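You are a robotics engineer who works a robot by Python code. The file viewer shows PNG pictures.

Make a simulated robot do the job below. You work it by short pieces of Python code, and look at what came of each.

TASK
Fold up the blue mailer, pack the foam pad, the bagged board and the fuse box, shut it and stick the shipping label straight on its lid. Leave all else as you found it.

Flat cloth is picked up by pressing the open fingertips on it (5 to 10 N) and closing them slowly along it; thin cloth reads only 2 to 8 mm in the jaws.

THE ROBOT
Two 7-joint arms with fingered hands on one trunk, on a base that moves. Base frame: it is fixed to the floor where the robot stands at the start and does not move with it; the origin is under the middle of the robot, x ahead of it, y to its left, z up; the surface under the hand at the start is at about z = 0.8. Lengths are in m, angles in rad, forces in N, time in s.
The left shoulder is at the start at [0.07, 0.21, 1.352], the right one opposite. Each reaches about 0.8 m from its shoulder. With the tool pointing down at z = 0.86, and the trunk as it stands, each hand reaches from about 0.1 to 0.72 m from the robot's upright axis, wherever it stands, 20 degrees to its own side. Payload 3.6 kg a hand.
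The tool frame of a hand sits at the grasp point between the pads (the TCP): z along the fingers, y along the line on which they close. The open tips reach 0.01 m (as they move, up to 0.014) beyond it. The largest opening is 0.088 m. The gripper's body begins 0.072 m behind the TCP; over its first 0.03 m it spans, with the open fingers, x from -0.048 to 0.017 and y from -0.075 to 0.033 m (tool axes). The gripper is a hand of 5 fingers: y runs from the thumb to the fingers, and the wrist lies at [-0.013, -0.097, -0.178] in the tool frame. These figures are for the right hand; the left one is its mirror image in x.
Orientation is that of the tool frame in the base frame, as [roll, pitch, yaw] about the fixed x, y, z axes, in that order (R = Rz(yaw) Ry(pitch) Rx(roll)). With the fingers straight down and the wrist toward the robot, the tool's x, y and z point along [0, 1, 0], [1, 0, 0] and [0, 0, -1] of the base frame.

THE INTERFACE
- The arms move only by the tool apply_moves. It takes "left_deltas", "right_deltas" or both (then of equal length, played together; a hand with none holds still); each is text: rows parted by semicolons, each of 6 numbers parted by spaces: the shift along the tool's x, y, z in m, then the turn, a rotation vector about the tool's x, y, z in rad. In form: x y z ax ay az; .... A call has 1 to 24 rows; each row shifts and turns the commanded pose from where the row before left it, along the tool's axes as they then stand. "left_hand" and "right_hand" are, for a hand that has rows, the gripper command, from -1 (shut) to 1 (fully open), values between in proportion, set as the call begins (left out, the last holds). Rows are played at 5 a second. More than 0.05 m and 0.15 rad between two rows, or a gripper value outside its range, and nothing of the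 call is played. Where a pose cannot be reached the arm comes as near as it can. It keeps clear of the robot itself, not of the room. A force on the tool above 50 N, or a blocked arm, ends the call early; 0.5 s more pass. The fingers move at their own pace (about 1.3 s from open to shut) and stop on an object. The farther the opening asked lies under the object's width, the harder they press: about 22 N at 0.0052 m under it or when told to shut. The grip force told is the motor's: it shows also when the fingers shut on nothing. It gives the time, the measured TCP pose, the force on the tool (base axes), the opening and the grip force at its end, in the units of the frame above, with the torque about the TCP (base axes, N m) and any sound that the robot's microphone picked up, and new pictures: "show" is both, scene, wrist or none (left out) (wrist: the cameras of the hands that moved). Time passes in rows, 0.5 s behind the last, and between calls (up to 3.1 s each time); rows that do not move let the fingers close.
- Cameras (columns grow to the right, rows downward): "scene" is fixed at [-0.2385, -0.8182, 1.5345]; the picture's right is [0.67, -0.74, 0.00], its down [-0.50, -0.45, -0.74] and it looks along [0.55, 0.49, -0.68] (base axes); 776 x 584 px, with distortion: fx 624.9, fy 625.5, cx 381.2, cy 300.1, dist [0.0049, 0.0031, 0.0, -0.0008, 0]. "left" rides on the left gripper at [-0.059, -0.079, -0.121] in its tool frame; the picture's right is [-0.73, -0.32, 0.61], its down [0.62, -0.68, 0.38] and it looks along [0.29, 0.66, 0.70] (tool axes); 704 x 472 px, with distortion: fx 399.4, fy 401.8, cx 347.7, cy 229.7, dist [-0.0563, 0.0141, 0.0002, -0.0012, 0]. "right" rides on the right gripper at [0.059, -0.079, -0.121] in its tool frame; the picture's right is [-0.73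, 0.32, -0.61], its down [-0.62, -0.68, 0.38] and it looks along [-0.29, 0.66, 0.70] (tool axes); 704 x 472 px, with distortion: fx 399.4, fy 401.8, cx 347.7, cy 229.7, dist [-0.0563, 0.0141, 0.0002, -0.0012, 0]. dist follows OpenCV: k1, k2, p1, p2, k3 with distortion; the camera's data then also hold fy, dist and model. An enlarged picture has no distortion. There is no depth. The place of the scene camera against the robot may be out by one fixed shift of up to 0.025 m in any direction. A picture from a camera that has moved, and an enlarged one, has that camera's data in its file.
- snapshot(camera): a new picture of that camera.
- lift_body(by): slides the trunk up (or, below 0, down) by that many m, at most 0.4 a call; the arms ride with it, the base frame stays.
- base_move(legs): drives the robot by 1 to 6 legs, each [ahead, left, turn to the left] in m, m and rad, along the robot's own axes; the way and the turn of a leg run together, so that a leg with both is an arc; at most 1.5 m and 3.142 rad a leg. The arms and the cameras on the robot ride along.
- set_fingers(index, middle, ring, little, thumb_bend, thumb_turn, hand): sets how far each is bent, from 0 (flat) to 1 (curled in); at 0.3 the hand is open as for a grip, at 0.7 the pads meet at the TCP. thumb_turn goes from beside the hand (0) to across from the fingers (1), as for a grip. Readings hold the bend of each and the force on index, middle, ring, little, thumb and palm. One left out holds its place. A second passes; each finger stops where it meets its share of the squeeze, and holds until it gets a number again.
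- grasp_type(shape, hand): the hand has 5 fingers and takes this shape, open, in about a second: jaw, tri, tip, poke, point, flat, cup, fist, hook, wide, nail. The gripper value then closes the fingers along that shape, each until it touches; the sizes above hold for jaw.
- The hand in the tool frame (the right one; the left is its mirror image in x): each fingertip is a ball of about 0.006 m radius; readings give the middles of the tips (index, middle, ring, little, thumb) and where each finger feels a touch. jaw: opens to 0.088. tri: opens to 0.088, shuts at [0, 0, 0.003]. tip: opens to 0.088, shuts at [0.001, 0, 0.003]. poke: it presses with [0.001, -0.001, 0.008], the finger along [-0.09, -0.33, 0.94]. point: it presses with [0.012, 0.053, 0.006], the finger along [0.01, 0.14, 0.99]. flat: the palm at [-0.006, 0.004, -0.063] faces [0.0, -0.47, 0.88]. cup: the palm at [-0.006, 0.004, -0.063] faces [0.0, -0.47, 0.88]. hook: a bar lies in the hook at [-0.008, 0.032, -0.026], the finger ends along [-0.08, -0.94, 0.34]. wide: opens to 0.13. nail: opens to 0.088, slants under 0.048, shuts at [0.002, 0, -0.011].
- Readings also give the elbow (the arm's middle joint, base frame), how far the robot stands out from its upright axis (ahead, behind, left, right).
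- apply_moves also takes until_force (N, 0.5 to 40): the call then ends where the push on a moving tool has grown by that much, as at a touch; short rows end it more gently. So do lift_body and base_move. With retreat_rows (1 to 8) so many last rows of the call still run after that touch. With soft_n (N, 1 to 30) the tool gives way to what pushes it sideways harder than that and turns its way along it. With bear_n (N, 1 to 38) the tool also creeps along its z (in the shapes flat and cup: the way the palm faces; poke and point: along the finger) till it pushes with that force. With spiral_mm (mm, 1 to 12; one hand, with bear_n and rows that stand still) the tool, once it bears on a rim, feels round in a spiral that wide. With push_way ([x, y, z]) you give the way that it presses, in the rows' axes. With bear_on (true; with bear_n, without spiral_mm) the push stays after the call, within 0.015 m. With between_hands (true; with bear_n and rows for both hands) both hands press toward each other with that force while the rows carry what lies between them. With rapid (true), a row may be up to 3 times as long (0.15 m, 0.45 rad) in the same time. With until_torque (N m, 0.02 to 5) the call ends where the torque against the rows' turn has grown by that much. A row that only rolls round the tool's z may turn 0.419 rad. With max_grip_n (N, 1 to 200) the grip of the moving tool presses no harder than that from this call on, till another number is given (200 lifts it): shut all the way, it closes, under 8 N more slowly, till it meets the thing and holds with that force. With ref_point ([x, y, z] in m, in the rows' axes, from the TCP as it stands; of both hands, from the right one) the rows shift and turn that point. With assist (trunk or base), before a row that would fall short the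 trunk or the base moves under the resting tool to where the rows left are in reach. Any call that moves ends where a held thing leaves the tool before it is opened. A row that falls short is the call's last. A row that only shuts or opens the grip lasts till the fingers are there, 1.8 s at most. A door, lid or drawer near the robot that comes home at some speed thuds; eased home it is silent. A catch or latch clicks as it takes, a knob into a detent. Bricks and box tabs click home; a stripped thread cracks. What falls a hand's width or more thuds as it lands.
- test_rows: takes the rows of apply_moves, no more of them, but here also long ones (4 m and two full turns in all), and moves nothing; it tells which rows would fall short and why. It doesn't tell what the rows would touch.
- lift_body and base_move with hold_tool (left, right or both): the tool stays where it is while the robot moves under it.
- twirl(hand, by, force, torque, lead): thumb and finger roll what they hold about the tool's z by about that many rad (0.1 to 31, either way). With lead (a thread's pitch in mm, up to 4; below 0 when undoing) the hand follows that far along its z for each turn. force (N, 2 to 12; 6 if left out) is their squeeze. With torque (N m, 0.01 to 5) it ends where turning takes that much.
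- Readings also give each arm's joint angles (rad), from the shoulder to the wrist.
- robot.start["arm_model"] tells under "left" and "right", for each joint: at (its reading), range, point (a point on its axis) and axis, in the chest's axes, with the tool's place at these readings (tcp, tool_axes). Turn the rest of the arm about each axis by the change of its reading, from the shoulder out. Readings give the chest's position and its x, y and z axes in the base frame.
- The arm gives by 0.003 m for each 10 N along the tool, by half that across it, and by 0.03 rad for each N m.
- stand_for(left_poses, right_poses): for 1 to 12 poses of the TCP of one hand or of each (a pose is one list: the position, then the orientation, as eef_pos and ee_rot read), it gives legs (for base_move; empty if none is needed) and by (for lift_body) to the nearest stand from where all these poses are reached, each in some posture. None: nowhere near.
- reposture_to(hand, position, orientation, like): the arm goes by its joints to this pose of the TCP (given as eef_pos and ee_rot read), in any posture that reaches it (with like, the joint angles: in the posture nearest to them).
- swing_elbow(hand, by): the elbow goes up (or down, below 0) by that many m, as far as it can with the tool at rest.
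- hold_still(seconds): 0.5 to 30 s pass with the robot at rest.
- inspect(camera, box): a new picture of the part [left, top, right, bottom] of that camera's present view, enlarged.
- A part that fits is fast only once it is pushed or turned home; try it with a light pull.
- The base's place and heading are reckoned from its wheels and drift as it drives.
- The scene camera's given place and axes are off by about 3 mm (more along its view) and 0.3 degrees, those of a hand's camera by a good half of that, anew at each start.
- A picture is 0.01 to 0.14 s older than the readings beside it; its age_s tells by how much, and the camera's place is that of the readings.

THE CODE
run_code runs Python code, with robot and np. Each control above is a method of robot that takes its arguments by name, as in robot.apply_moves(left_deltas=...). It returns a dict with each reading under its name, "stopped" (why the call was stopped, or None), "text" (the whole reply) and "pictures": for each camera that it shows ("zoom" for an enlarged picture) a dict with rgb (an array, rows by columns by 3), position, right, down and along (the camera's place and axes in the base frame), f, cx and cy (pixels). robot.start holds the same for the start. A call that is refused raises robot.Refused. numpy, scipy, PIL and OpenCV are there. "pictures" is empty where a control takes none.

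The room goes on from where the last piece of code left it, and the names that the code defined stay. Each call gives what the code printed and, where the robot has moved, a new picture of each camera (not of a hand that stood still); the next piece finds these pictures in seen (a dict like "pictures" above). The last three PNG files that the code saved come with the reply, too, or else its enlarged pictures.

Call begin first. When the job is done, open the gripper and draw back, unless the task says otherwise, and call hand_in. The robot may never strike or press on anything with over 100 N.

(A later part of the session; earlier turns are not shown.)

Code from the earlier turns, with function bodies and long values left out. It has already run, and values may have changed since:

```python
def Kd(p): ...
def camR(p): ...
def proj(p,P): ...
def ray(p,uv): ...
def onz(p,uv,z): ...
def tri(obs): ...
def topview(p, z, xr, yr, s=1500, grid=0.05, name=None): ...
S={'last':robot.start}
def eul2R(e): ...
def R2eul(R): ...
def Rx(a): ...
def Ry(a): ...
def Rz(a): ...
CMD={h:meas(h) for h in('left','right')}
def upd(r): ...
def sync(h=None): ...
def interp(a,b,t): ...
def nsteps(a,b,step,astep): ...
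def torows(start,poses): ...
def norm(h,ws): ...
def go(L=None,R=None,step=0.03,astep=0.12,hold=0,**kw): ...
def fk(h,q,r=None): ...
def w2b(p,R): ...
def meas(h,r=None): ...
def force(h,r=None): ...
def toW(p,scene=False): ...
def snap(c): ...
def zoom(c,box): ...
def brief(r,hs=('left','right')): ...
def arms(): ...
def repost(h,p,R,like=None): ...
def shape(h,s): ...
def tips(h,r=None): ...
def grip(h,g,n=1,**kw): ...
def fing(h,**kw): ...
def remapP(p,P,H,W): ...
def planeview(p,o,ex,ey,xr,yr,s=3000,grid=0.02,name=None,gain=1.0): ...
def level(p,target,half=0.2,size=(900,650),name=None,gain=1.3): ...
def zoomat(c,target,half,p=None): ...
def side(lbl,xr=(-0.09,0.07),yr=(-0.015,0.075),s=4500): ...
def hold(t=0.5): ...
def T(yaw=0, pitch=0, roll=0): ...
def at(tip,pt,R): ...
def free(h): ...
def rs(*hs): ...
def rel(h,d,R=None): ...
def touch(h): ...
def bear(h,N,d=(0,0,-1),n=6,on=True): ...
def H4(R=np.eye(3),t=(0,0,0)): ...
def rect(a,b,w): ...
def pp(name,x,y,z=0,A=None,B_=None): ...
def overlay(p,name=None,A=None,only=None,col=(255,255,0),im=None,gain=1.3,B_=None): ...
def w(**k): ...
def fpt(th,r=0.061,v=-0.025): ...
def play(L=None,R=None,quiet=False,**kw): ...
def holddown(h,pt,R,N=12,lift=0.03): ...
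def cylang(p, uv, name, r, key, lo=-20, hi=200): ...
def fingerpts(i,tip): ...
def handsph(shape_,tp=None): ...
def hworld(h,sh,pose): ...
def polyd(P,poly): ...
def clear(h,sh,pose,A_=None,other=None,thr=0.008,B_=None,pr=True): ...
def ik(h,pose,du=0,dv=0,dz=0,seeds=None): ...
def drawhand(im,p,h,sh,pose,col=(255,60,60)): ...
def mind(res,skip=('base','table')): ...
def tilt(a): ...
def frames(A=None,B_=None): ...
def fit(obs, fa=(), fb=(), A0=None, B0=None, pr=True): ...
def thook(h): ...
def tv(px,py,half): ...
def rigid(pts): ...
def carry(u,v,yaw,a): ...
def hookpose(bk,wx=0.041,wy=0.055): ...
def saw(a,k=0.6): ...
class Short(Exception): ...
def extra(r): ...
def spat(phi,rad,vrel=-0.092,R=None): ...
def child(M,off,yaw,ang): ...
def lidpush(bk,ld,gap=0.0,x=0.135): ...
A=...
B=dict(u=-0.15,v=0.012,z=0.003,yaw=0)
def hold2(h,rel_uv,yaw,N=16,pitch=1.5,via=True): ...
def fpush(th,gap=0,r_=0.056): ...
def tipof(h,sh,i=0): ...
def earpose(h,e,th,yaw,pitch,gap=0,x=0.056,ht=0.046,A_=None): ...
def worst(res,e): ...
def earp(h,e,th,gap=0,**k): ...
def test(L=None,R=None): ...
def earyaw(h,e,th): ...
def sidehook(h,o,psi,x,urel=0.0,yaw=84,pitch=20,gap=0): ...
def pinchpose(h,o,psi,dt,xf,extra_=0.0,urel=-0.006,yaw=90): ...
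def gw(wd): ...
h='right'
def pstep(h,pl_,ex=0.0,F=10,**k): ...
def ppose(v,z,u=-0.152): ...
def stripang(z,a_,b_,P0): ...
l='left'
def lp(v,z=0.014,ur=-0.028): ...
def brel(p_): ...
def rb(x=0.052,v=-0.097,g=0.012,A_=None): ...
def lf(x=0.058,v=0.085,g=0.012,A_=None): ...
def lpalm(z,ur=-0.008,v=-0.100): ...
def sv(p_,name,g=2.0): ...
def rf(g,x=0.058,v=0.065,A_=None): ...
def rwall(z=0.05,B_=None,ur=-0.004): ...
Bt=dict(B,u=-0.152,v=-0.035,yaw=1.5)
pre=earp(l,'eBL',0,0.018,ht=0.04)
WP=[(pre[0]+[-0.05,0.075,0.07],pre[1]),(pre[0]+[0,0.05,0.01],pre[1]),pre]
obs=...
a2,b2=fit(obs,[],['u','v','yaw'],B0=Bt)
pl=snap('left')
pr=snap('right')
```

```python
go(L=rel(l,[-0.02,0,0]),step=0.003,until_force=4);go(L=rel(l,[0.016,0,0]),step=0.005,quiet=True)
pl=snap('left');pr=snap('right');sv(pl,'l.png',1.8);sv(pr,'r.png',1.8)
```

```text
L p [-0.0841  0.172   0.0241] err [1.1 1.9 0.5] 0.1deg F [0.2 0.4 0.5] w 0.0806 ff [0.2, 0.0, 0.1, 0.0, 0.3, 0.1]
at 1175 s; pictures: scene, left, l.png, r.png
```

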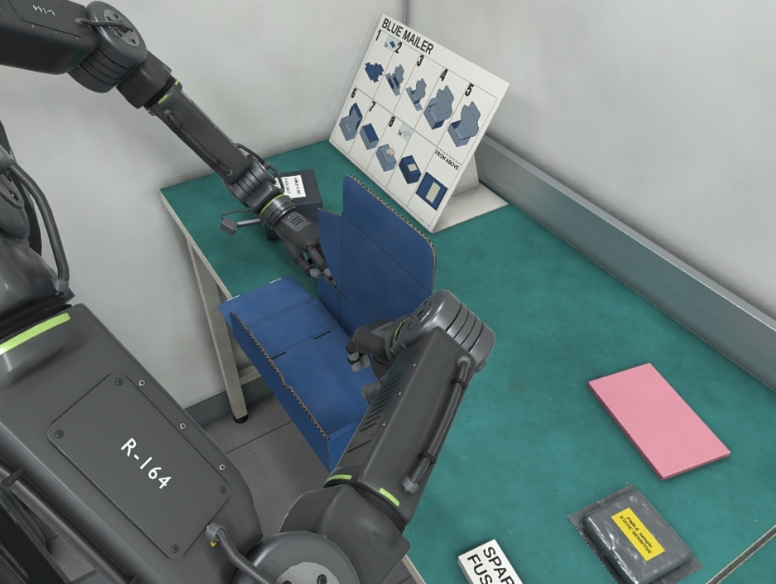

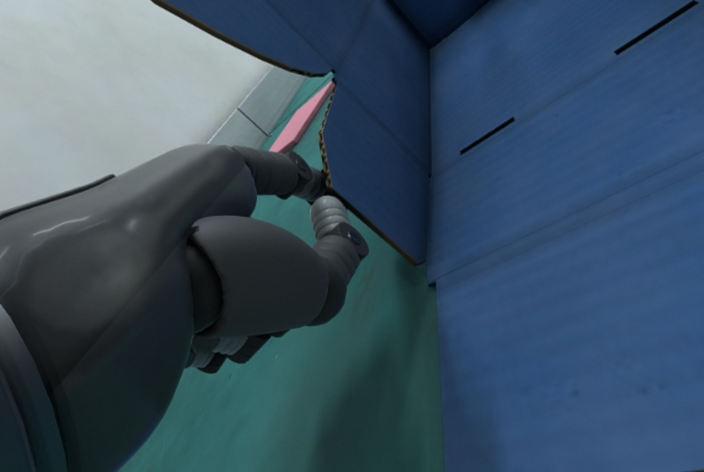

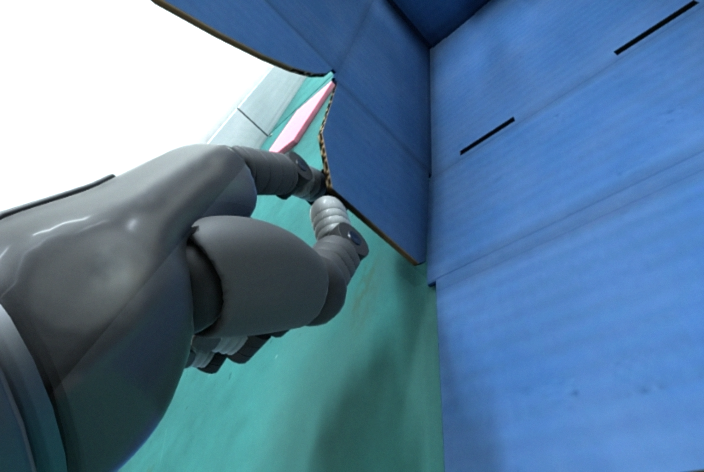

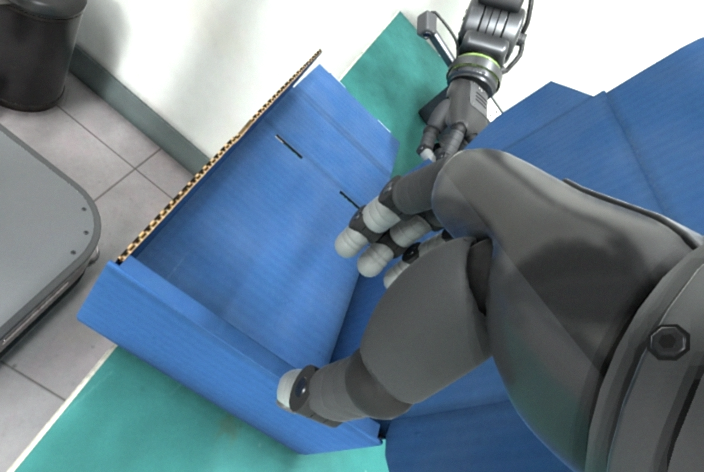

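```python
obs=[(pl,'base',(0.041,0.1095),(487,136)),(pl,'base',(-0.041,0.1095),(657,27)),(pr,'oR',(0,-0.0778,-0.003),(77,319)),(pr,'oR',(0,0.0778,-0.003),(303,454)),(pr,'base',(-0.041,0.1095),(289,146)),(pr,'iL',(0.073,0.073,0),(320,66)),(pr,'iL',(0.073,-0.073,0),(398,141))]
a2,b2=fit(obs,[],['u','v','yaw']);B.update(u=b2['u'],v=b2['v'],yaw=b2['yaw'])
print('iL front corner',pp('iL',0.073,0.073))
Rh=T(22+B['yaw'],1.5);q=pp('base',0.002,-0.053,0)
clear('right','jaw',(q+[0,0,0.009],Rh),thr=0.012);clear('right','jaw',(q+[0,0,0.11],Rh),thr=0.012)
go(R=[(q+[-0.01,-0.02,0.125],T(55,3)),(q+[0,0,0.11],Rh)],right_hand=0.9,step=0.02,quiet=True);rs(h)
go(R=(q+[0,0,0.022],Rh),step=0.015,until_force=4);rs(h)
go(R=rel(h,[0,0,-0.02]),step=0.002,until_force=3)
r=bear(h,16,n=7);arms()
```

```text
{} {'u': np.float64(-0.1545), 'v': np.float64(-0.0436), 'yaw': np.float64(2.2747)} res [ 0.  4. -1.  5. -4.  1. -1.  1. -1. -3. -3. -9.  3. -2.]
iL front corner [-0.2382  0.2253  0.003 ]
right jaw | base/thumb3:1 base/middle3:2 base/index3:3 table/thumb3:4 base/ring3:5 table/middle3:5 table/index3:6 table/ring3:8 Bk/little3:11 sR/palm:12 iR/palm:12
right jaw | lid/little3:12
R p [-0.1501 -0.0971  0.0247] err [ 0.3 -0.7 -0.3] 0.3deg F [ 0.3 -0.6  0.1] w 0.0803 ff [0.0, 0.1, 0.1, 0.1, 0.0, 0.0]
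  STOP: stopped in row 9 (right hand): the force on the tool changed by as much as was asked; the commanded pose now l
R p [-0.1493 -0.0962  0.0107] err [0. 0. 0.] 0.0deg F [ 1.1 -1.5  0.5] w 0.0802 ff [0.1, 0.1, 0.0, 0.0, 0.5, 0.1]
R p [-0.1506 -0.095   0.0112] err [-1.3  1.2  0.5] 0.5deg F [-4.1 -2.5 16.1] w 0.0775 ff [0.0, 11.6, 0.0, 0.0, 5.4, 0.0]
left q [1.019, 0.677, -2.073, 1.073, 0.36, 0.639, 0.681] elbowW [-0.2709  0.3859  0.3889]
right q [-0.091, 0.351, -0.545, 1.745, 0.122, -0.815, 0.199] elbowW [-0.4852 -0.2993  0.241 ]
chestW [-0.5508  0.0039  0.5338] base [-0.2265, -0.2294, -0.266]
at 1186 s; pictures: scene, right
```

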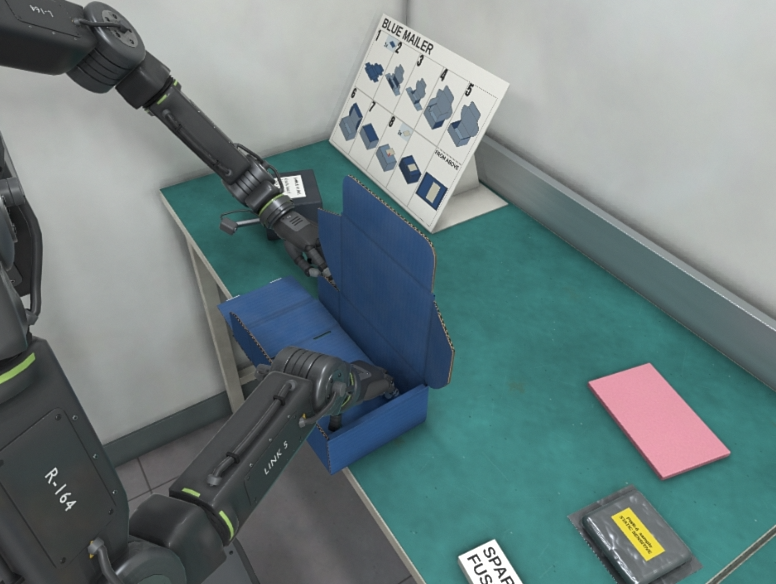

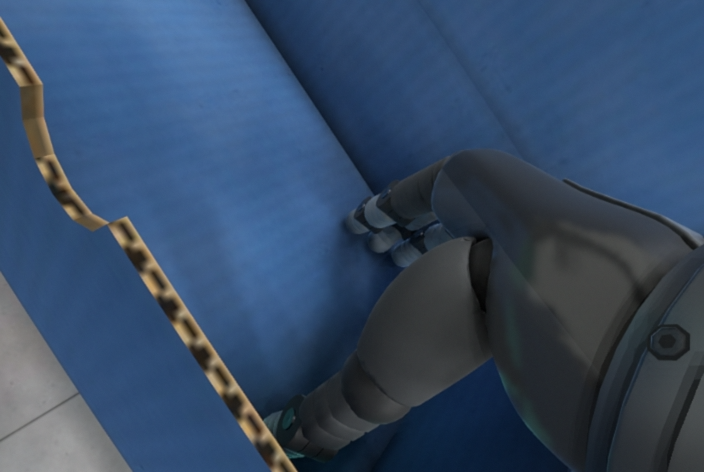

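```python
PP=[]
for th in [0,12,25,40,55,70,85,100,112,124,134]:
    P,a=earpose(l,'eBL',th,earyaw(l,'eBL',th),22,0,ht=0.037);PP.append(P)
    res=clear('left','point',P,a,other=('right','jaw',meas('right')),thr=0.008,pr=False)
    print(th,ik('left',P)[0],' '.join('%s/%s:%d'%(k[0],k[1],round(v*1000)) for k,v in sorted(res.items(),key=lambda x:x[1])[:7]))
test(L=PP)
```

```text
0 0.0 eBL/index2:-5 eBL/index3:-3 eBL/index1:1
12 0.0 eBL/index2:-3 eBL/index3:-1 eBL/index1:3
25 0.0 eBL/index3:0 eBL/index2:0 eBL/index1:5
40 0.0 eBL/index3:1 eBL/index2:3
55 0.0 eBL/index3:2 eBL/index2:4
70 0.0 eBL/index3:2 eBL/index2:5
85 0.0 eBL/index3:2 eBL/index2:6
100 0.0 eBL/index3:3 eBL/index2:7
112 0.0 eBL/index3:3 eBL/index2:7
124 0.0 eBL/index3:3 eBL/index2:7
134 0.0 eBL/index3:3 eBL/index2:7
  TEST: every row is in reach | left fingertips at the last pose, as now bent (base frame): [[0.191, -0.311, 0.839], [0.176, -0.238, 0.862], [0.186, -0.229, 0.866], [0.194, -0.223, 0.868], [0.174, -0.283, 0.851]]
at 1186 s; pictures: scene
```

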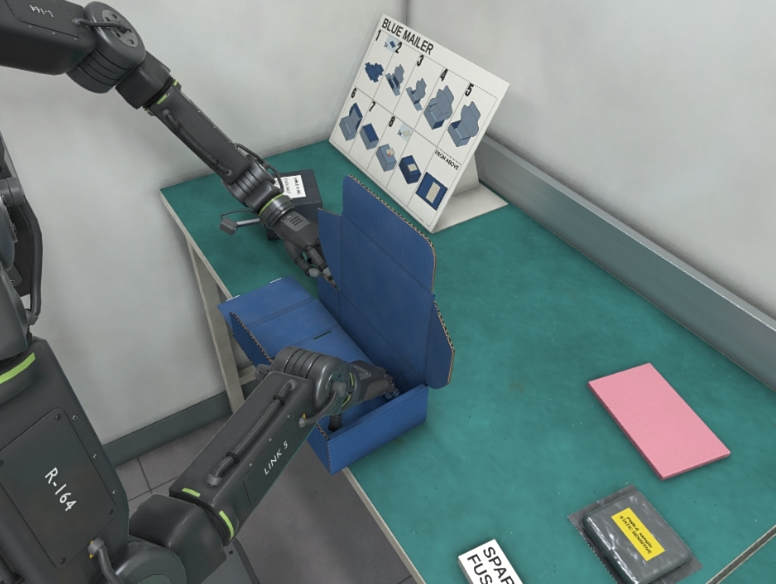

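```python
PP.append(earp(l,'eBL',138,ht=0.037))
r=go(L=PP,step=0.008,until_force=6);print(touch(l))
pl=snap('left');overlay(pl,'ovl0.png',A=w(eBL=138),gain=1.8,only=['eBL','base','Bk'])
go(L=[earp(l,'eBL',t,ht=0.037) for t in (120,100,85,72)],step=0.01);print(touch(l))
pl=snap('left');overlay(pl,'ovl.png',A=w(eBL=95),gain=1.8,only=['eBL','base','Bk','wL'])
```

```text
L p [-0.1479  0.077   0.0201] err [0.5 1.1 0.2] 0.2deg F [-1.1  1.1 -0.1] w 0.0806 ff [1.2, 0.0, 0.0, 0.1, 0.0, 0.1]
left_touch: [[-0.0089, 0.0582, 0.0041], -, -, -, -]
L p [-0.144   0.1424  0.0198] err [ 1.4  0.3 -0.1] 0.3deg F [ 0.  -0.1  0.8] w 0.0806 ff [0.0, 0.0, 0.0, 0.0, 0.1, 0.0]
None
at 1198 s; pictures: scene, left, ovl0.png, ovl.png
```

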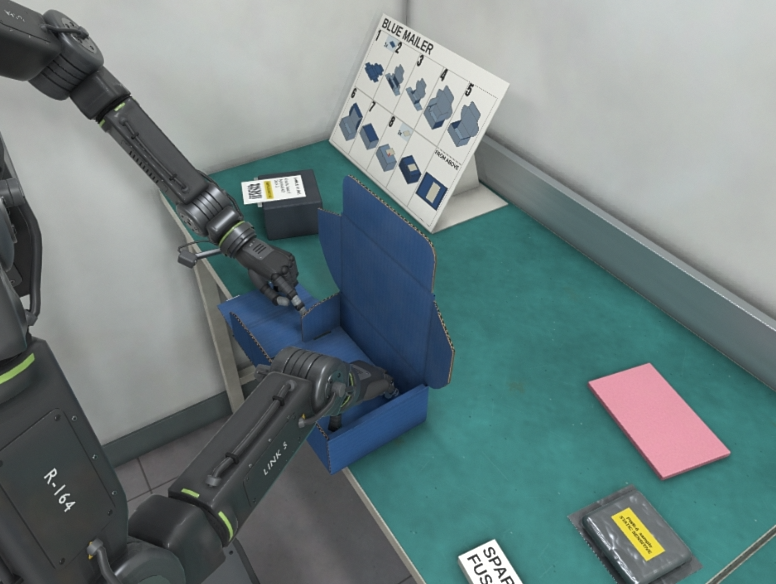

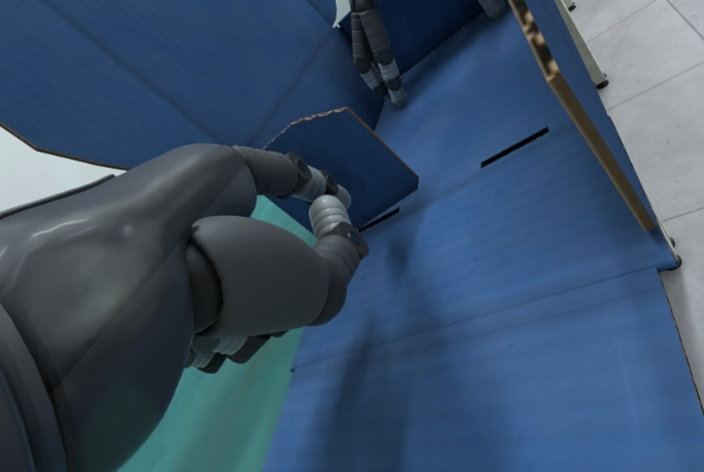

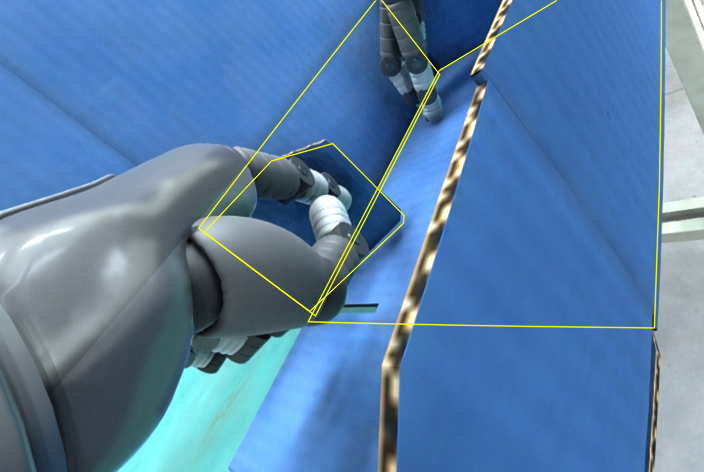

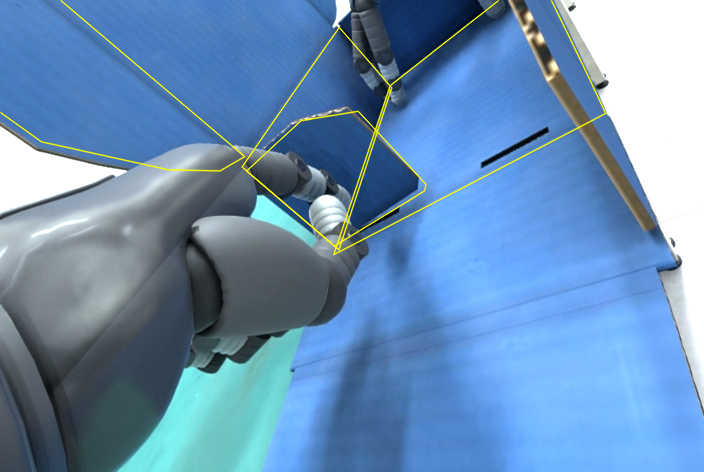

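```python
A['eBL']=99
pre=earp(l,'eFL',0,0.03,ht=0.04)
WP=[(CMD[l][0]+[0,0.03,0.085],CMD[l][1]),(pre[0]+[0,0.02,0.09],pre[1]),pre]
for P in WP: print(ik('left',P),end=' ');clear('left','point',P,other=('right','jaw',meas('right')),thr=0.012)
PP=[]
for th in [0,12,25,40,55,70,85,100,112,124,134]:
    P,a=earpose(l,'eFL',th,earyaw(l,'eFL',th),22,0,ht=0.037);PP.append(P)
    res=clear('left','point',P,a,other=('right','jaw',meas('right')),thr=0.008,pr=False)
    print(th,ik('left',P)[:2],' '.join('%s/%s:%d'%(k[0],k[1],round(v*1000)) for k,v in sorted(res.items(),key=lambda x:x[1])[:7]))
test(L=WP+PP);arms()
```

```text
(np.float64(0.0), array([ 0.84,  1.1 , -1.68,  1.77, -0.18,  0.22,  1.05]), array([-0.36,  0.48,  0.42])) left point | 
(np.float64(0.0), array([-0.08,  1.33, -1.22,  2.25,  1.9 ,  0.46, -1.27]), array([-0.48,  0.51,  0.43])) left point | 
(np.float64(0.0), array([-0.13,  1.05, -1.17,  1.91,  1.63,  0.39, -1.1 ]), array([-0.5 ,  0.47,  0.36])) left point | 
0 (np.float64(0.0), array([-0.19,  0.99, -1.  ,  1.87,  1.64,  0.26, -1.11])) eFL/index3:2 eFL/index2:5
12 (np.float64(0.0), array([-0.06,  1.01, -1.09,  1.84,  1.53,  0.23, -0.96])) eFL/index3:2 eFL/index2:5
25 (np.float64(0.0), array([-0.06,  0.99, -1.02,  1.8 ,  1.13,  0.12, -0.58])) eFL/index3:2 eFL/index2:6
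40 (np.float64(0.0), array([ 0.05,  0.98, -1.08,  1.76,  0.42,  0.09,  0.14])) eFL/index3:3 eFL/index2:7
55 (np.float64(0.0), array([ 0.36,  0.99, -1.42,  1.7 ,  0.72,  0.16, -0.06])) eFL/index3:3 eFL/index2:7
70 (np.float64(0.0), array([ 0.46,  0.96, -1.49,  1.65,  0.22,  0.18,  0.45])) eFL/index3:3 eFL/index2:7
85 (np.float64(0.0), array([ 0.56,  0.91, -1.56,  1.59, -0.06,  0.24,  0.73])) eFL/index3:3 eFL/index2:7
100 (np.float64(0.0), array([ 0.65,  0.86, -1.63,  1.54, -0.19,  0.29,  0.86])) eFL/index3:3 eFL/index2:7
112 (np.float64(0.0), array([ 0.7 ,  0.82, -1.67,  1.5 , -0.28,  0.34,  0.94])) eFL/index3:2 eFL/index2:6
124 (np.float64(0.0), array([ 0.73,  0.78, -1.7 ,  1.47, -0.36,  0.39,  1.  ])) eFL/index3:2 eFL/index2:6
134 (np.float64(0.0), array([ 0.75,  0.76, -1.72,  1.46, -0.38,  0.4 ,  1.02])) eFL/index3:2 eFL/index2:5
  TEST: every row is in reach | left fingertips at the last pose, as now bent (base frame): [[0.128, -0.297, 0.839], [0.16, -0.228, 0.862], [0.173, -0.226, 0.866], [0.183, -0.226, 0.868], [0.132, -0.263, 0.851]]
left q [0.822, 0.852, -1.869, 1.466, 0.565, 0.325, 0.311] elbowW [-0.3237  0.4253  0.3747]
right q [-0.094, 0.353, -0.545, 1.749, 0.12, -0.812, 0.201] elbowW [-0.4851 -0.2996  0.2412]
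chestW [-0.5519  0.0034  0.5328] base [-0.2266, -0.2294, -0.266]
at 1198 s; pictures: scene
```

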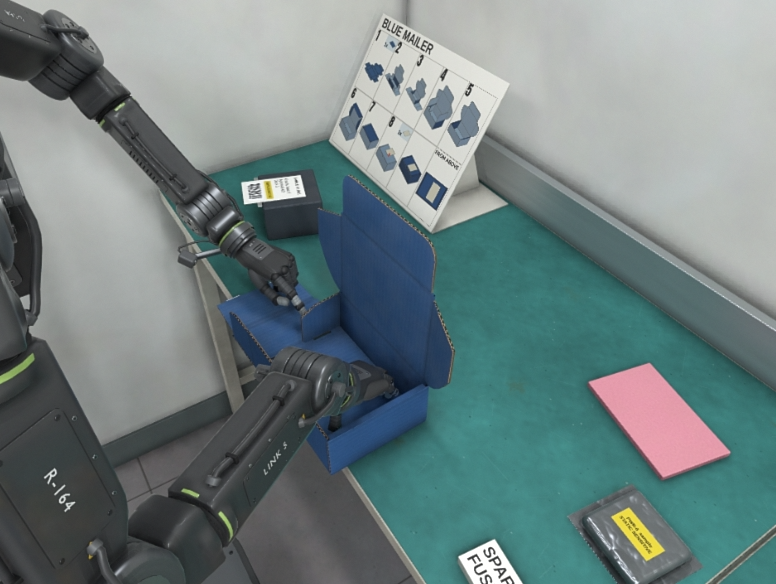

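```python
go(L=WP,step=0.02,until_force=4);rs(l);arms()
PP.append(earp(l,'eFL',137,ht=0.037))
r=go(L=PP,step=0.008,until_force=6);print(touch(l))
go(L=[earp(l,'eFL',t,ht=0.037) for t in (120,100,85,72)],step=0.01);print(touch(l));arms()
pl=snap('left');overlay(pl,'ovl.png',A=w(eFL=97),gain=1.8,only=['eBL','eFL','base','F'])
```

```text
L p [-0.3033  0.1617  0.0236] err [2.3 1.7 0.7] 0.5deg F [ 0.2 -0.1 -0.6] w 0.0806 ff [0.0, 0.1, 0.0, 0.1, 0.0, 0.0]
left q [-0.571, 0.822, -0.545, 1.901, 0.379, 0.049, -0.077] elbowW [-0.5782  0.4282  0.3353]
right q [-0.089, 0.353, -0.545, 1.744, 0.126, -0.815, 0.199] elbowW [-0.481  -0.302   0.2372]
chestW [-0.5523  0.0043  0.5343] base [-0.2265, -0.2294, -0.266]
L p [-0.1863  0.0804  0.019 ] err [ 0.7 -0.3 -0.9] 0.2deg F [0.9 1.6 1. ] w 0.0806 ff [1.7, 0.0, 0.1, 0.0, 0.0, 0.0]
left_touch: [[-0.0154, 0.0558, 0.0044], -, -, -, -]
L p [-0.1999  0.1397  0.0184] err [-0.2 -0.1 -1.5] 0.4deg F [-0.2  0.  -0.7] w 0.0806 ff [0.0, 0.0, 0.0, 0.0, 0.0, 0.0]
None
left q [0.541, 0.949, -1.597, 1.634, 0.436, 0.208, 0.265] elbowW [-0.377   0.4442  0.3593]
right q [-0.091, 0.354, -0.546, 1.744, 0.126, -0.808, 0.197] elbowW [-0.4833 -0.3019  0.2401]
chestW [-0.5516  0.0042  0.535 ] base [-0.2265, -0.2294, -0.266]
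at 1225 s; pictures: scene, left, ovl.png
```

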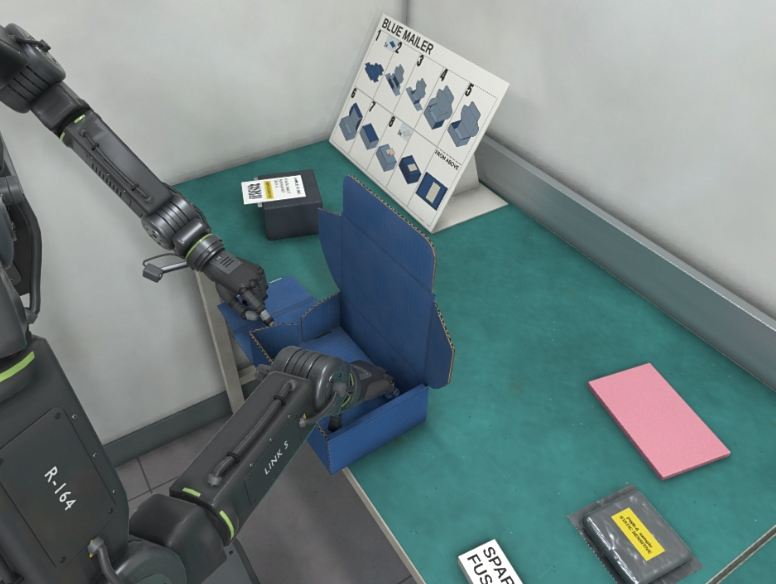

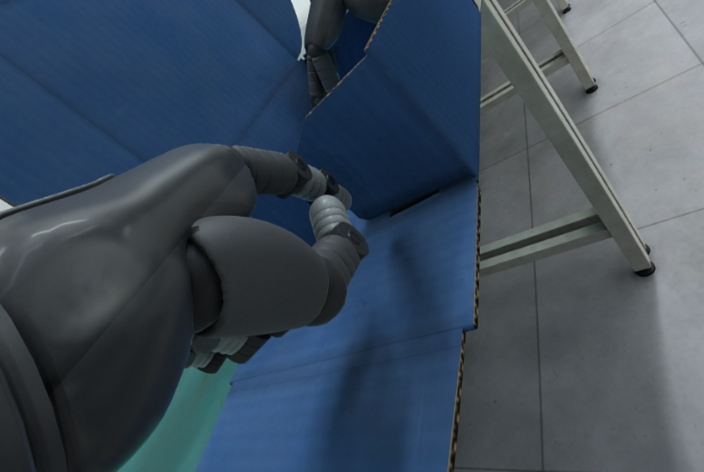

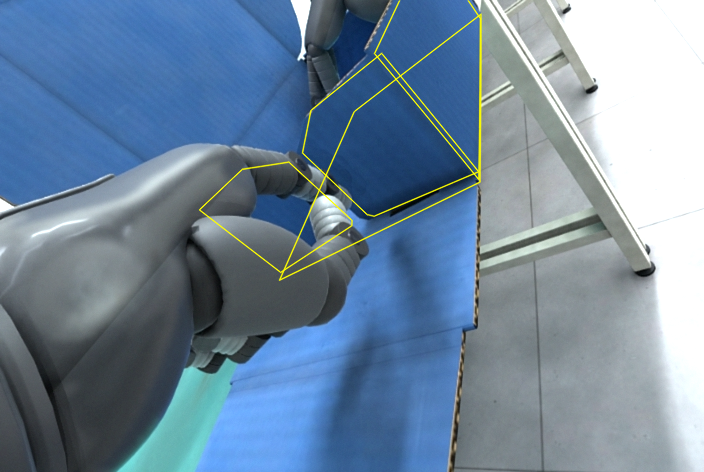

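```python
A.update(eFL=96,F=91)
go(L=[rel(l,[0,0.04,0.06]),(np.array([-0.225,0.27,0.12]),T(-80,20))],step=0.02,quiet=True);thook(l);arms()
P0,_=sidehook(l,0,0,0.105,-0.066,gap=0.006);P1,_=sidehook(l,0,0,0.059,-0.060,gap=0.006)
path=[(8,4,0.060,-0.04),(12,7,0.059,-0.02),(22,18,0.057,-0.005),(44,20,0.057,0),(70,22,0.057,0),(86,24,0.056,0),(90,40,0.056,0),(91,60,0.056,0),(91,75,0.056,0)]
PP=[P0,P1]
clear('left','thook',P0,thr=0.015);clear('left','thook',P1,thr=0.015)
for o,psi,x,ur in path:
    P,a=sidehook(l,o,psi,x,ur);PP.append(P);print(o,psi,P[0].round(3),end=' ');clear(l,'thook',P,a,other=('right','jaw',meas('right')),thr=0.012)
for o,psi,x,pt in [(90,90,0.056,10),(90,105,0.057,-2),(89,120,0.058,-15)]:
    P,a=sidehook(l,o,psi,x,0,pitch=pt);PP.append(P);print(o,psi,P[0].round(3),end=' ');clear(l,'thook',P,a,other=('right','jaw',meas('right')),thr=0.025)
test(L=PP)
```

```text
[-0.0003, -0.0274, -0.0123]
left q [1.234, 1.33, -2.19, 1.772, -0.145, 0.614, 0.817] elbowW [-0.395   0.5007  0.4854]
right q [-0.093, 0.354, -0.545, 1.744, 0.124, -0.808, 0.199] elbowW [-0.4852 -0.3003  0.2397]
chestW [-0.5513  0.004   0.5341] base [-0.2265, -0.2294, -0.266]
left thook | iL/middle2:5 iL/middle3:6 iL/middle1:11 iL/index2:11 iL/ring2:11 iL/index1:12 table/ring2:12 iL/ring1:12 table/ring3:12 iL/index3:15
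left thook | iL/thumb2:-1 iL/middle2:3 iL/middle3:3 iL/thumb3:4 iL/thumb1:6 iL/ring2:8 iL/ring3:8 table/middle2:9 iL/index2:9 table/middle3:10 iL/index3:10 iL/middle1:11
8 4 [-0.2    0.184  0.016] left thook | iL/thumb3:0 iL/thumb2:0 iL/thumb1:10
12 7 [-0.18   0.181  0.029] left thook | iL/thumb3:0 iL/thumb2:0 iL/thumb1:10
22 18 [-0.164  0.168  0.063] left thook | iL/thumb3:0 iL/thumb2:4 iL/thumb1:10
44 20 [-0.158  0.133  0.106] left thook | iL/thumb3:-1 iL/thumb2:11 iL/ring2:11 iL/ring3:12
70 22 [-0.156  0.075  0.135] left thook | iL/thumb3:-1 iL/ring2:8 iL/ring3:9 iL/middle3:10 iL/middle2:10 iL/index2:11 iL/index3:11
86 24 [-0.154  0.035  0.137] left thook | iL/thumb3:-1 iL/middle2:9 iL/middle3:9 iL/ring2:10 iL/ring3:10 iL/index2:12
90 40 [-0.153  0.01   0.13 ] left thook | iL/thumb3:0 iL/middle2:11 iL/middle3:11
91 60 [-0.153 -0.008  0.115] left thook | iL/thumb3:0 iL/thumb2:8
91 75 [-0.152 -0.016  0.102] left thook | iL/thumb3:0 iL/thumb2:4
90 90 [-0.152 -0.018  0.083] left thook | iL/thumb3:0 iL/thumb2:3 iL/middle2:21 iL/middle3:21
90 105 [-0.152 -0.017  0.061] left thook | iL/thumb3:0 iL/thumb2:2 OTHER/middle1:18 OTHER/middle2:18 iL/middle2:22 iL/middle3:23 lid/wrist:25 tuck/wrist:25
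89 120 [-0.153 -0.01   0.04 ] left thook | iL/thumb3:0 iL/thumb2:2 OTHER/middle1:11 OTHER/index1:13 OTHER/palm:17 OTHER/ring1:17 tuck/wrist:18 lid/wrist:19 OTHER/middle2:22 iL/middle2:23 iL/middle3:23 wL/wrist:23
  TEST: every row is in reach | left fingertips at the last pose, as now bent (base frame): [[0.147, -0.353, 0.876], [0.159, -0.357, 0.881], [0.173, -0.357, 0.887], [0.182, -0.359, 0.893], [0.155, -0.326, 0.86]]
at 1237 s; pictures: scene, left
```

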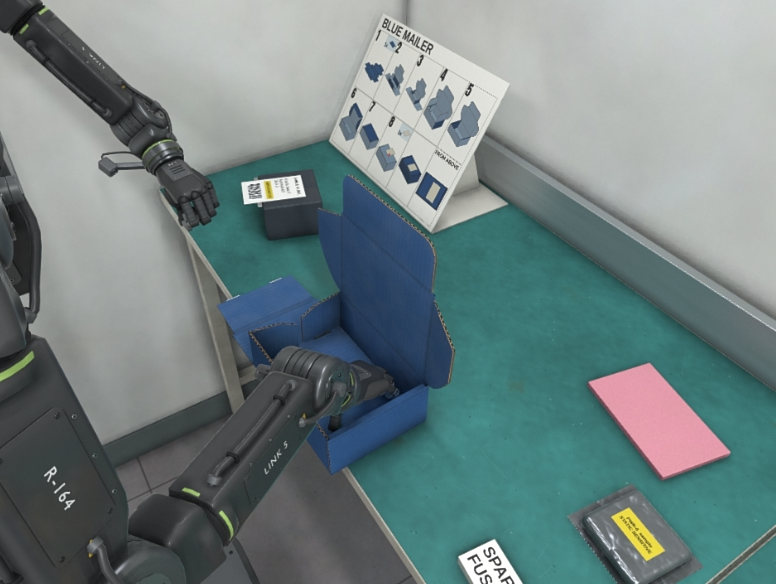

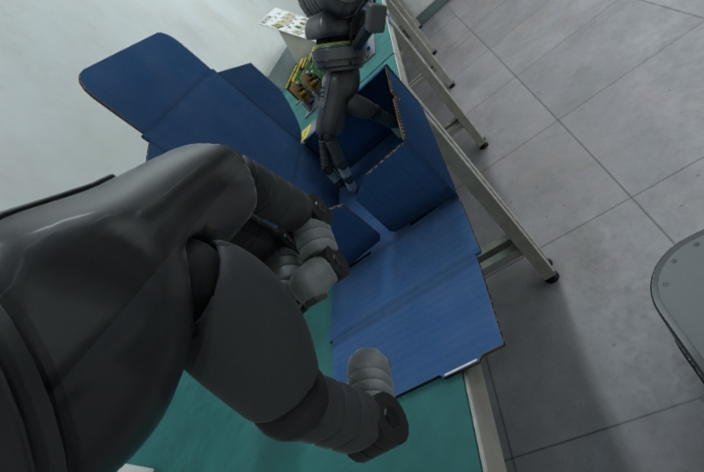

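```python
go(L=[(P0[0]+[0,0.005,0.06],P0[1]),P0],step=0.02,until_force=5);rs(l);print(tips(l)[4])
go(L=(P1[0]+[0,0,-0.001],P1[1]),step=0.01,until_force=3);print(tips(l)[4])
go(L=rel(l,[0,-0.002,0.03]),step=0.006,until_force=5);print(tips(l)[4],touch(l))
if touch(l):
    r=go(L=PP[2:6],step=0.01,until_force=7);print(tips(l)[4],touch(l));arms()
pl=snap('left');overlay(pl,'ovl.png',A=w(oL=44,sL=10,iL=10),gain=1.8)
```

```text
L p [-0.2295  0.2285 -0.0135] err [-1.6  0.2  0.5] 0.3deg F [-0.5 -0.2  0.3] w 0.0283 ff [0.1, 0.0, 0.0, 0.1, 0.0, 0.0]
[-0.2341  0.2581 -0.0114]
L p [-0.2199  0.1829 -0.0162] err [ 0.2  0.4 -1.2] 0.3deg F [0.5 0.1 0. ] w 0.0283 ff [0.1, 0.1, 0.0, 0.0, 0.3, 0.0]
[-0.2245  0.2125 -0.0139]
L p [-0.2189  0.1811  0.0151] err [1.3 0.6 0.1] 0.3deg F [ 0.7  0.3 -0.7] w 0.0284 ff [0.0, 0.0, 0.1, 0.0, 0.5, 0.0]
[-0.2235  0.2107  0.0174] left_touch: [-, -, -, -, [0.0015, -0.0354, -0.0266]]
L p [-0.158   0.1333  0.1053] err [ 0.1 -0.  -0.7] 0.2deg F [ 0.3  0.5 -0.8] w 0.0283 ff [0.0, 0.1, 0.0, 0.0, 0.9, 0.0]
[-0.1628  0.1621  0.1066] left_touch: [-, -, -, -, [-0.0009, -0.0215, -0.0125]]
left q [1.236, 0.922, -2.145, 1.714, 0.0, 0.36, 0.888] elbowW [-0.2929  0.4426  0.4554]
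right q [-0.089, 0.351, -0.545, 1.742, 0.124, -0.82, 0.201] elbowW [-0.4833 -0.301   0.241 ]
chestW [-0.551   0.004   0.5348] base [-0.2265, -0.2294, -0.266]
at 1255 s; pictures: scene, left, ovl.png
```

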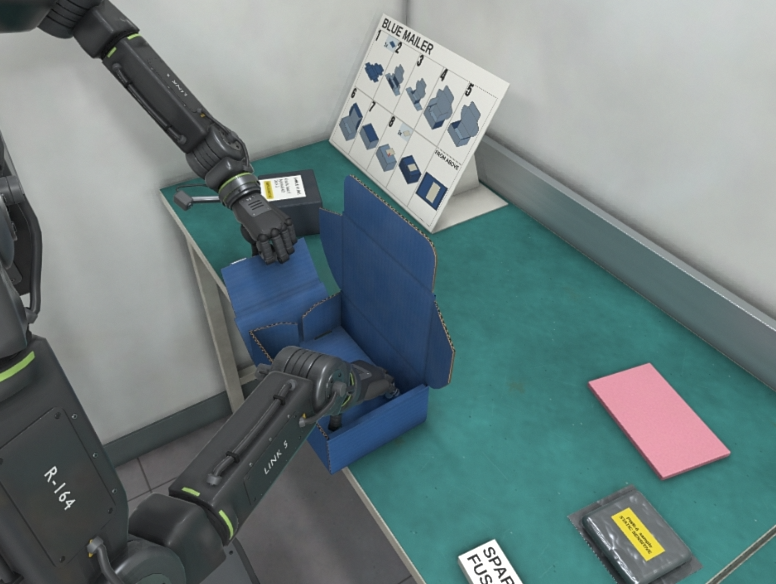

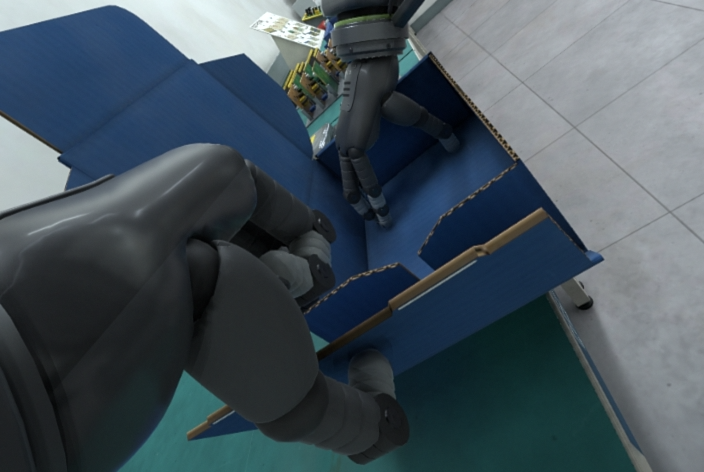

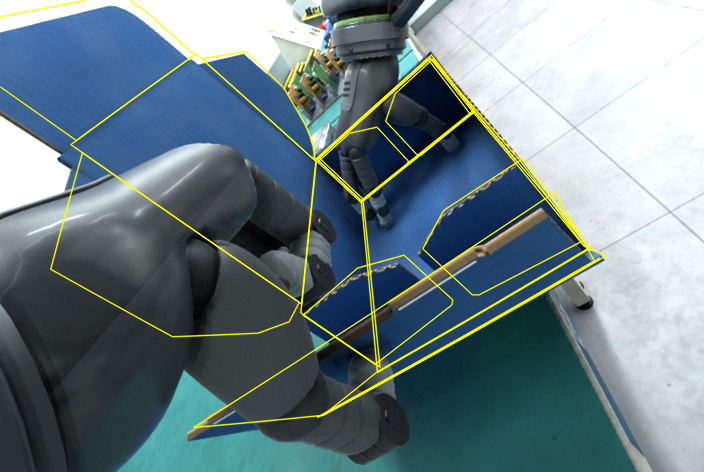

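```python
for P in PP[6:12]:
    r=go(L=P,step=0.01,astep=0.06,until_force=6);print('  ',tips(l)[4],touch(l))
    if r['stopped']:break
brief(S['last'],['right'])
zs=zoom('scene',[230,270,380,383]);sv(zs,'z.png',1.6)
```

```text
L p [-0.1544  0.0743  0.1369] err [ 1.4 -1.1  1.8] 0.3deg F [-0.2  1.  -0.6] w 0.028 ff [0.0, 0.0, 0.0, 0.0, 0.9, 0.0]
   [-0.1589  0.1036  0.1384] left_touch: [-, -, -, -, [-0.0007, -0.0228, -0.0104]]
L p [-0.153   0.0349  0.1375] err [ 1.2 -0.2  0. ] 0.3deg F [-0.1  1.1 -0.5] w 0.0279 ff [0.1, 0.0, 0.1, 0.1, 1.2, 0.0]
   [-0.1577  0.0646  0.1396] left_touch: [-, -, -, -, [0.0019, -0.023, -0.0044]]
L p [-0.1531  0.0103  0.13  ] err [0.1 0.2 0.2] 0.3deg F [-0.6  2.4  0.7] w 0.0284 ff [0.0, 0.0, 0.0, 0.0, 2.3, 0.0]
   [-0.1579  0.0399  0.1321] left_touch: [-, -, -, -, [0.0024, -0.0231, -0.0041]]
L p [-0.151  -0.0077  0.1161] err [ 1.5 -0.   1. ] 0.3deg F [-0.5  1.1  2. ] w 0.0284 ff [0.1, 0.0, 0.0, 0.0, 2.0, 0.0]
   [-0.1558  0.0219  0.1182] left_touch: [-, -, -, -, [0.0024, -0.0227, -0.0049]]
L p [-0.1521 -0.0157  0.1012] err [ 0.1  0.  -0.4] 0.3deg F [-0.1  1.3  2. ] w 0.0282 ff [0.0, 0.0, 0.0, 0.0, 1.7, 0.1]
   [-0.1568  0.014   0.1033] left_touch: [-, -, -, -, [0.0016, -0.0251, -0.0046]]
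L p [-0.1514 -0.0185  0.0824] err [ 0.8 -0.7 -0.2] 0.1deg F [-0.3 -0.1  0.9] w 0.0278 ff [0.1, 0.0, 0.0, 0.0, 1.6, 0.0]
   [-0.1557  0.0093  0.0893] left_touch: [-, -, -, -, [0.0016, -0.0283, -0.0054]]
R p [-0.1502 -0.096   0.0107] err [-0.9  0.2  0. ] 0.4deg F [-0.5  1.5 16.2] w 0.0762 ff [0.0, 6.9, 0.1, 0.0, 9.0, 0.0]
at 1271 s; pictures: scene, left, z.png
```

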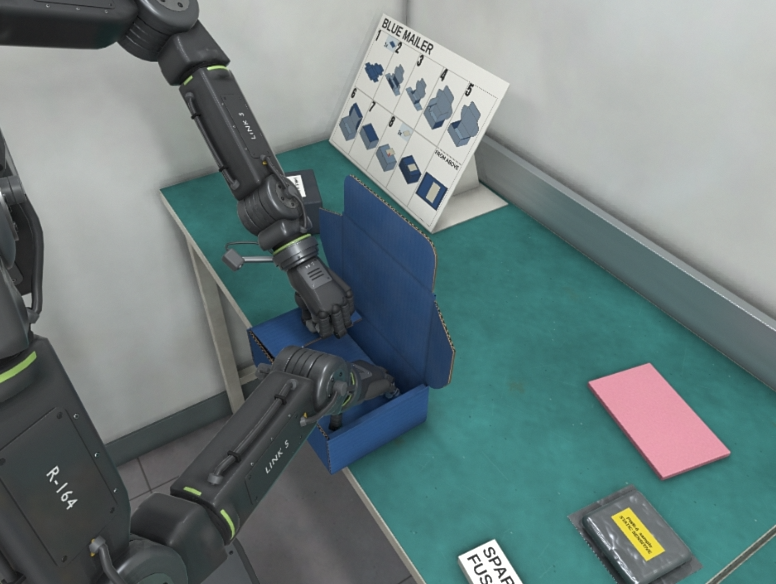

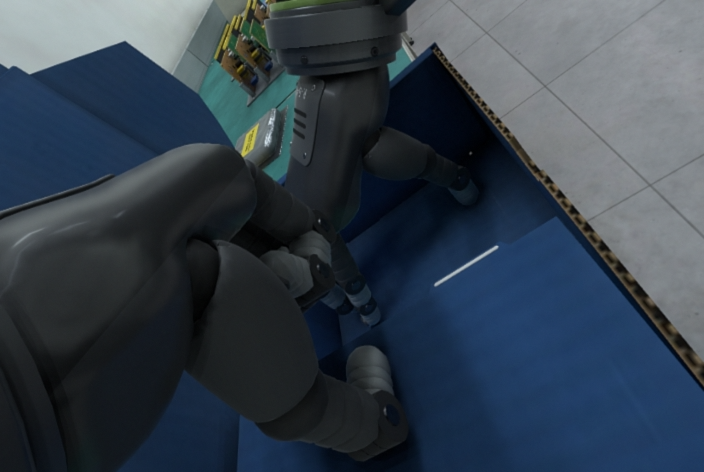

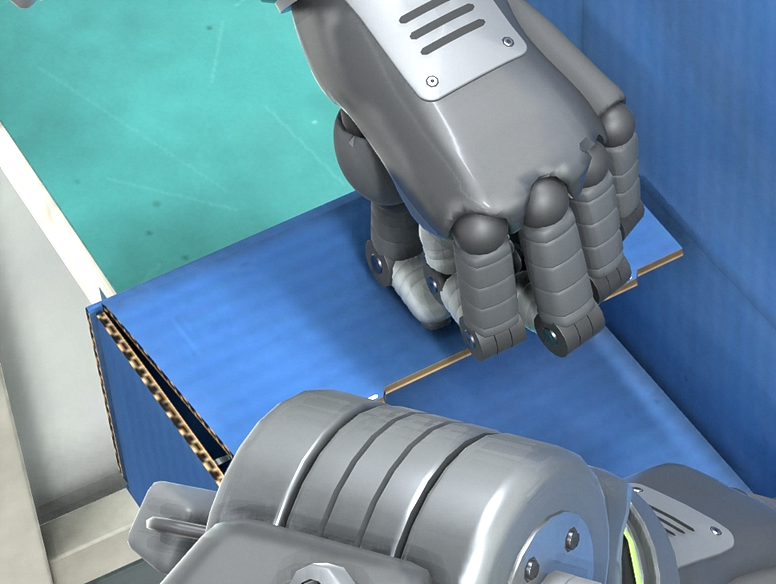

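```python
for o,psi,x,pt in [(90,105,0.056,-2),(89,120,0.056,-10)]:
    P,a=sidehook(l,o,psi,x,0,pitch=pt);clear(l,'thook',P,a,other=('right','jaw',meas('right')),thr=0.02)
    r=go(L=P,step=0.008,astep=0.06,until_force=6);print('  ',tips(l)[4],touch(l))
    if r['stopped']:break
zs=zoom('scene',[230,270,380,383]);sv(zs,'z0.png',1.6)
PPb=[sidehook(l,o,psi,x,0,pitch=pt)[0] for o,psi,x,pt in [(88,108,0.057,-5),(82,95,0.057,0),(70,85,0.056,10),(58,78,0.056,15)]]
go(L=PPb,step=0.01,astep=0.08);print(touch(l))
go(L=(pp('base',-0.005,0.16,0.165),T(-84+B['yaw'],25)),step=0.02);shape(l,'jaw');grip(l,1.0,3,max_grip_n=200,quiet=True);rs(l)
pl=snap('left');zs=zoom('scene',[220,260,370,373]);sv(zs,'z.png',1.6);sv(pl,'l.png',1.8)
```

```text
left thook | iL/thumb3:0 iL/thumb2:2 OTHER/middle1:19 OTHER/middle2:19
L p [-0.1526 -0.0165  0.061 ] err [-0.2 -0.1 -0.2] 0.3deg F [-0.1 -0.3  2.5] w 0.0279 ff [0.1, 0.0, 0.1, 0.1, 1.5, 0.0]
   [-0.1567  0.0092  0.0737] left_touch: [-, -, -, -, [0.0024, -0.0286, -0.0054]]
left thook | iL/thumb3:0 iL/thumb2:0 OTHER/middle1:17 tuck/wrist:20
L p [-0.1512 -0.0103  0.0449] err [ 1.8 -0.1  1.4] 0.4deg F [-0.1 -0.8  1.3] w 0.0279 ff [0.0, 0.0, 0.1, 0.0, 1.9, 0.0]
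   [-0.155   0.0134  0.0611] left_touch: [-, -, -, -, [0.0038, -0.0286, -0.0064]]
L p [-0.1546  0.0471  0.1125] err [ 0.1  0.1 -0.3] 0.3deg F [-0.3 -0.1  1. ] w 0.0284 ff [0.0, 0.0, 0.1, 0.0, 0.0, 0.0]
None
L p [-0.1661  0.1156  0.1669] err [-0.3 -0.5 -1.1] 0.4deg F [0.6 0.3 0.4] w 0.0284 ff [0.0, 0.1, 0.1, 0.1, 0.0, 0.0]
at 1287 s; pictures: scene, left, z0.png, z.png, l.png
```

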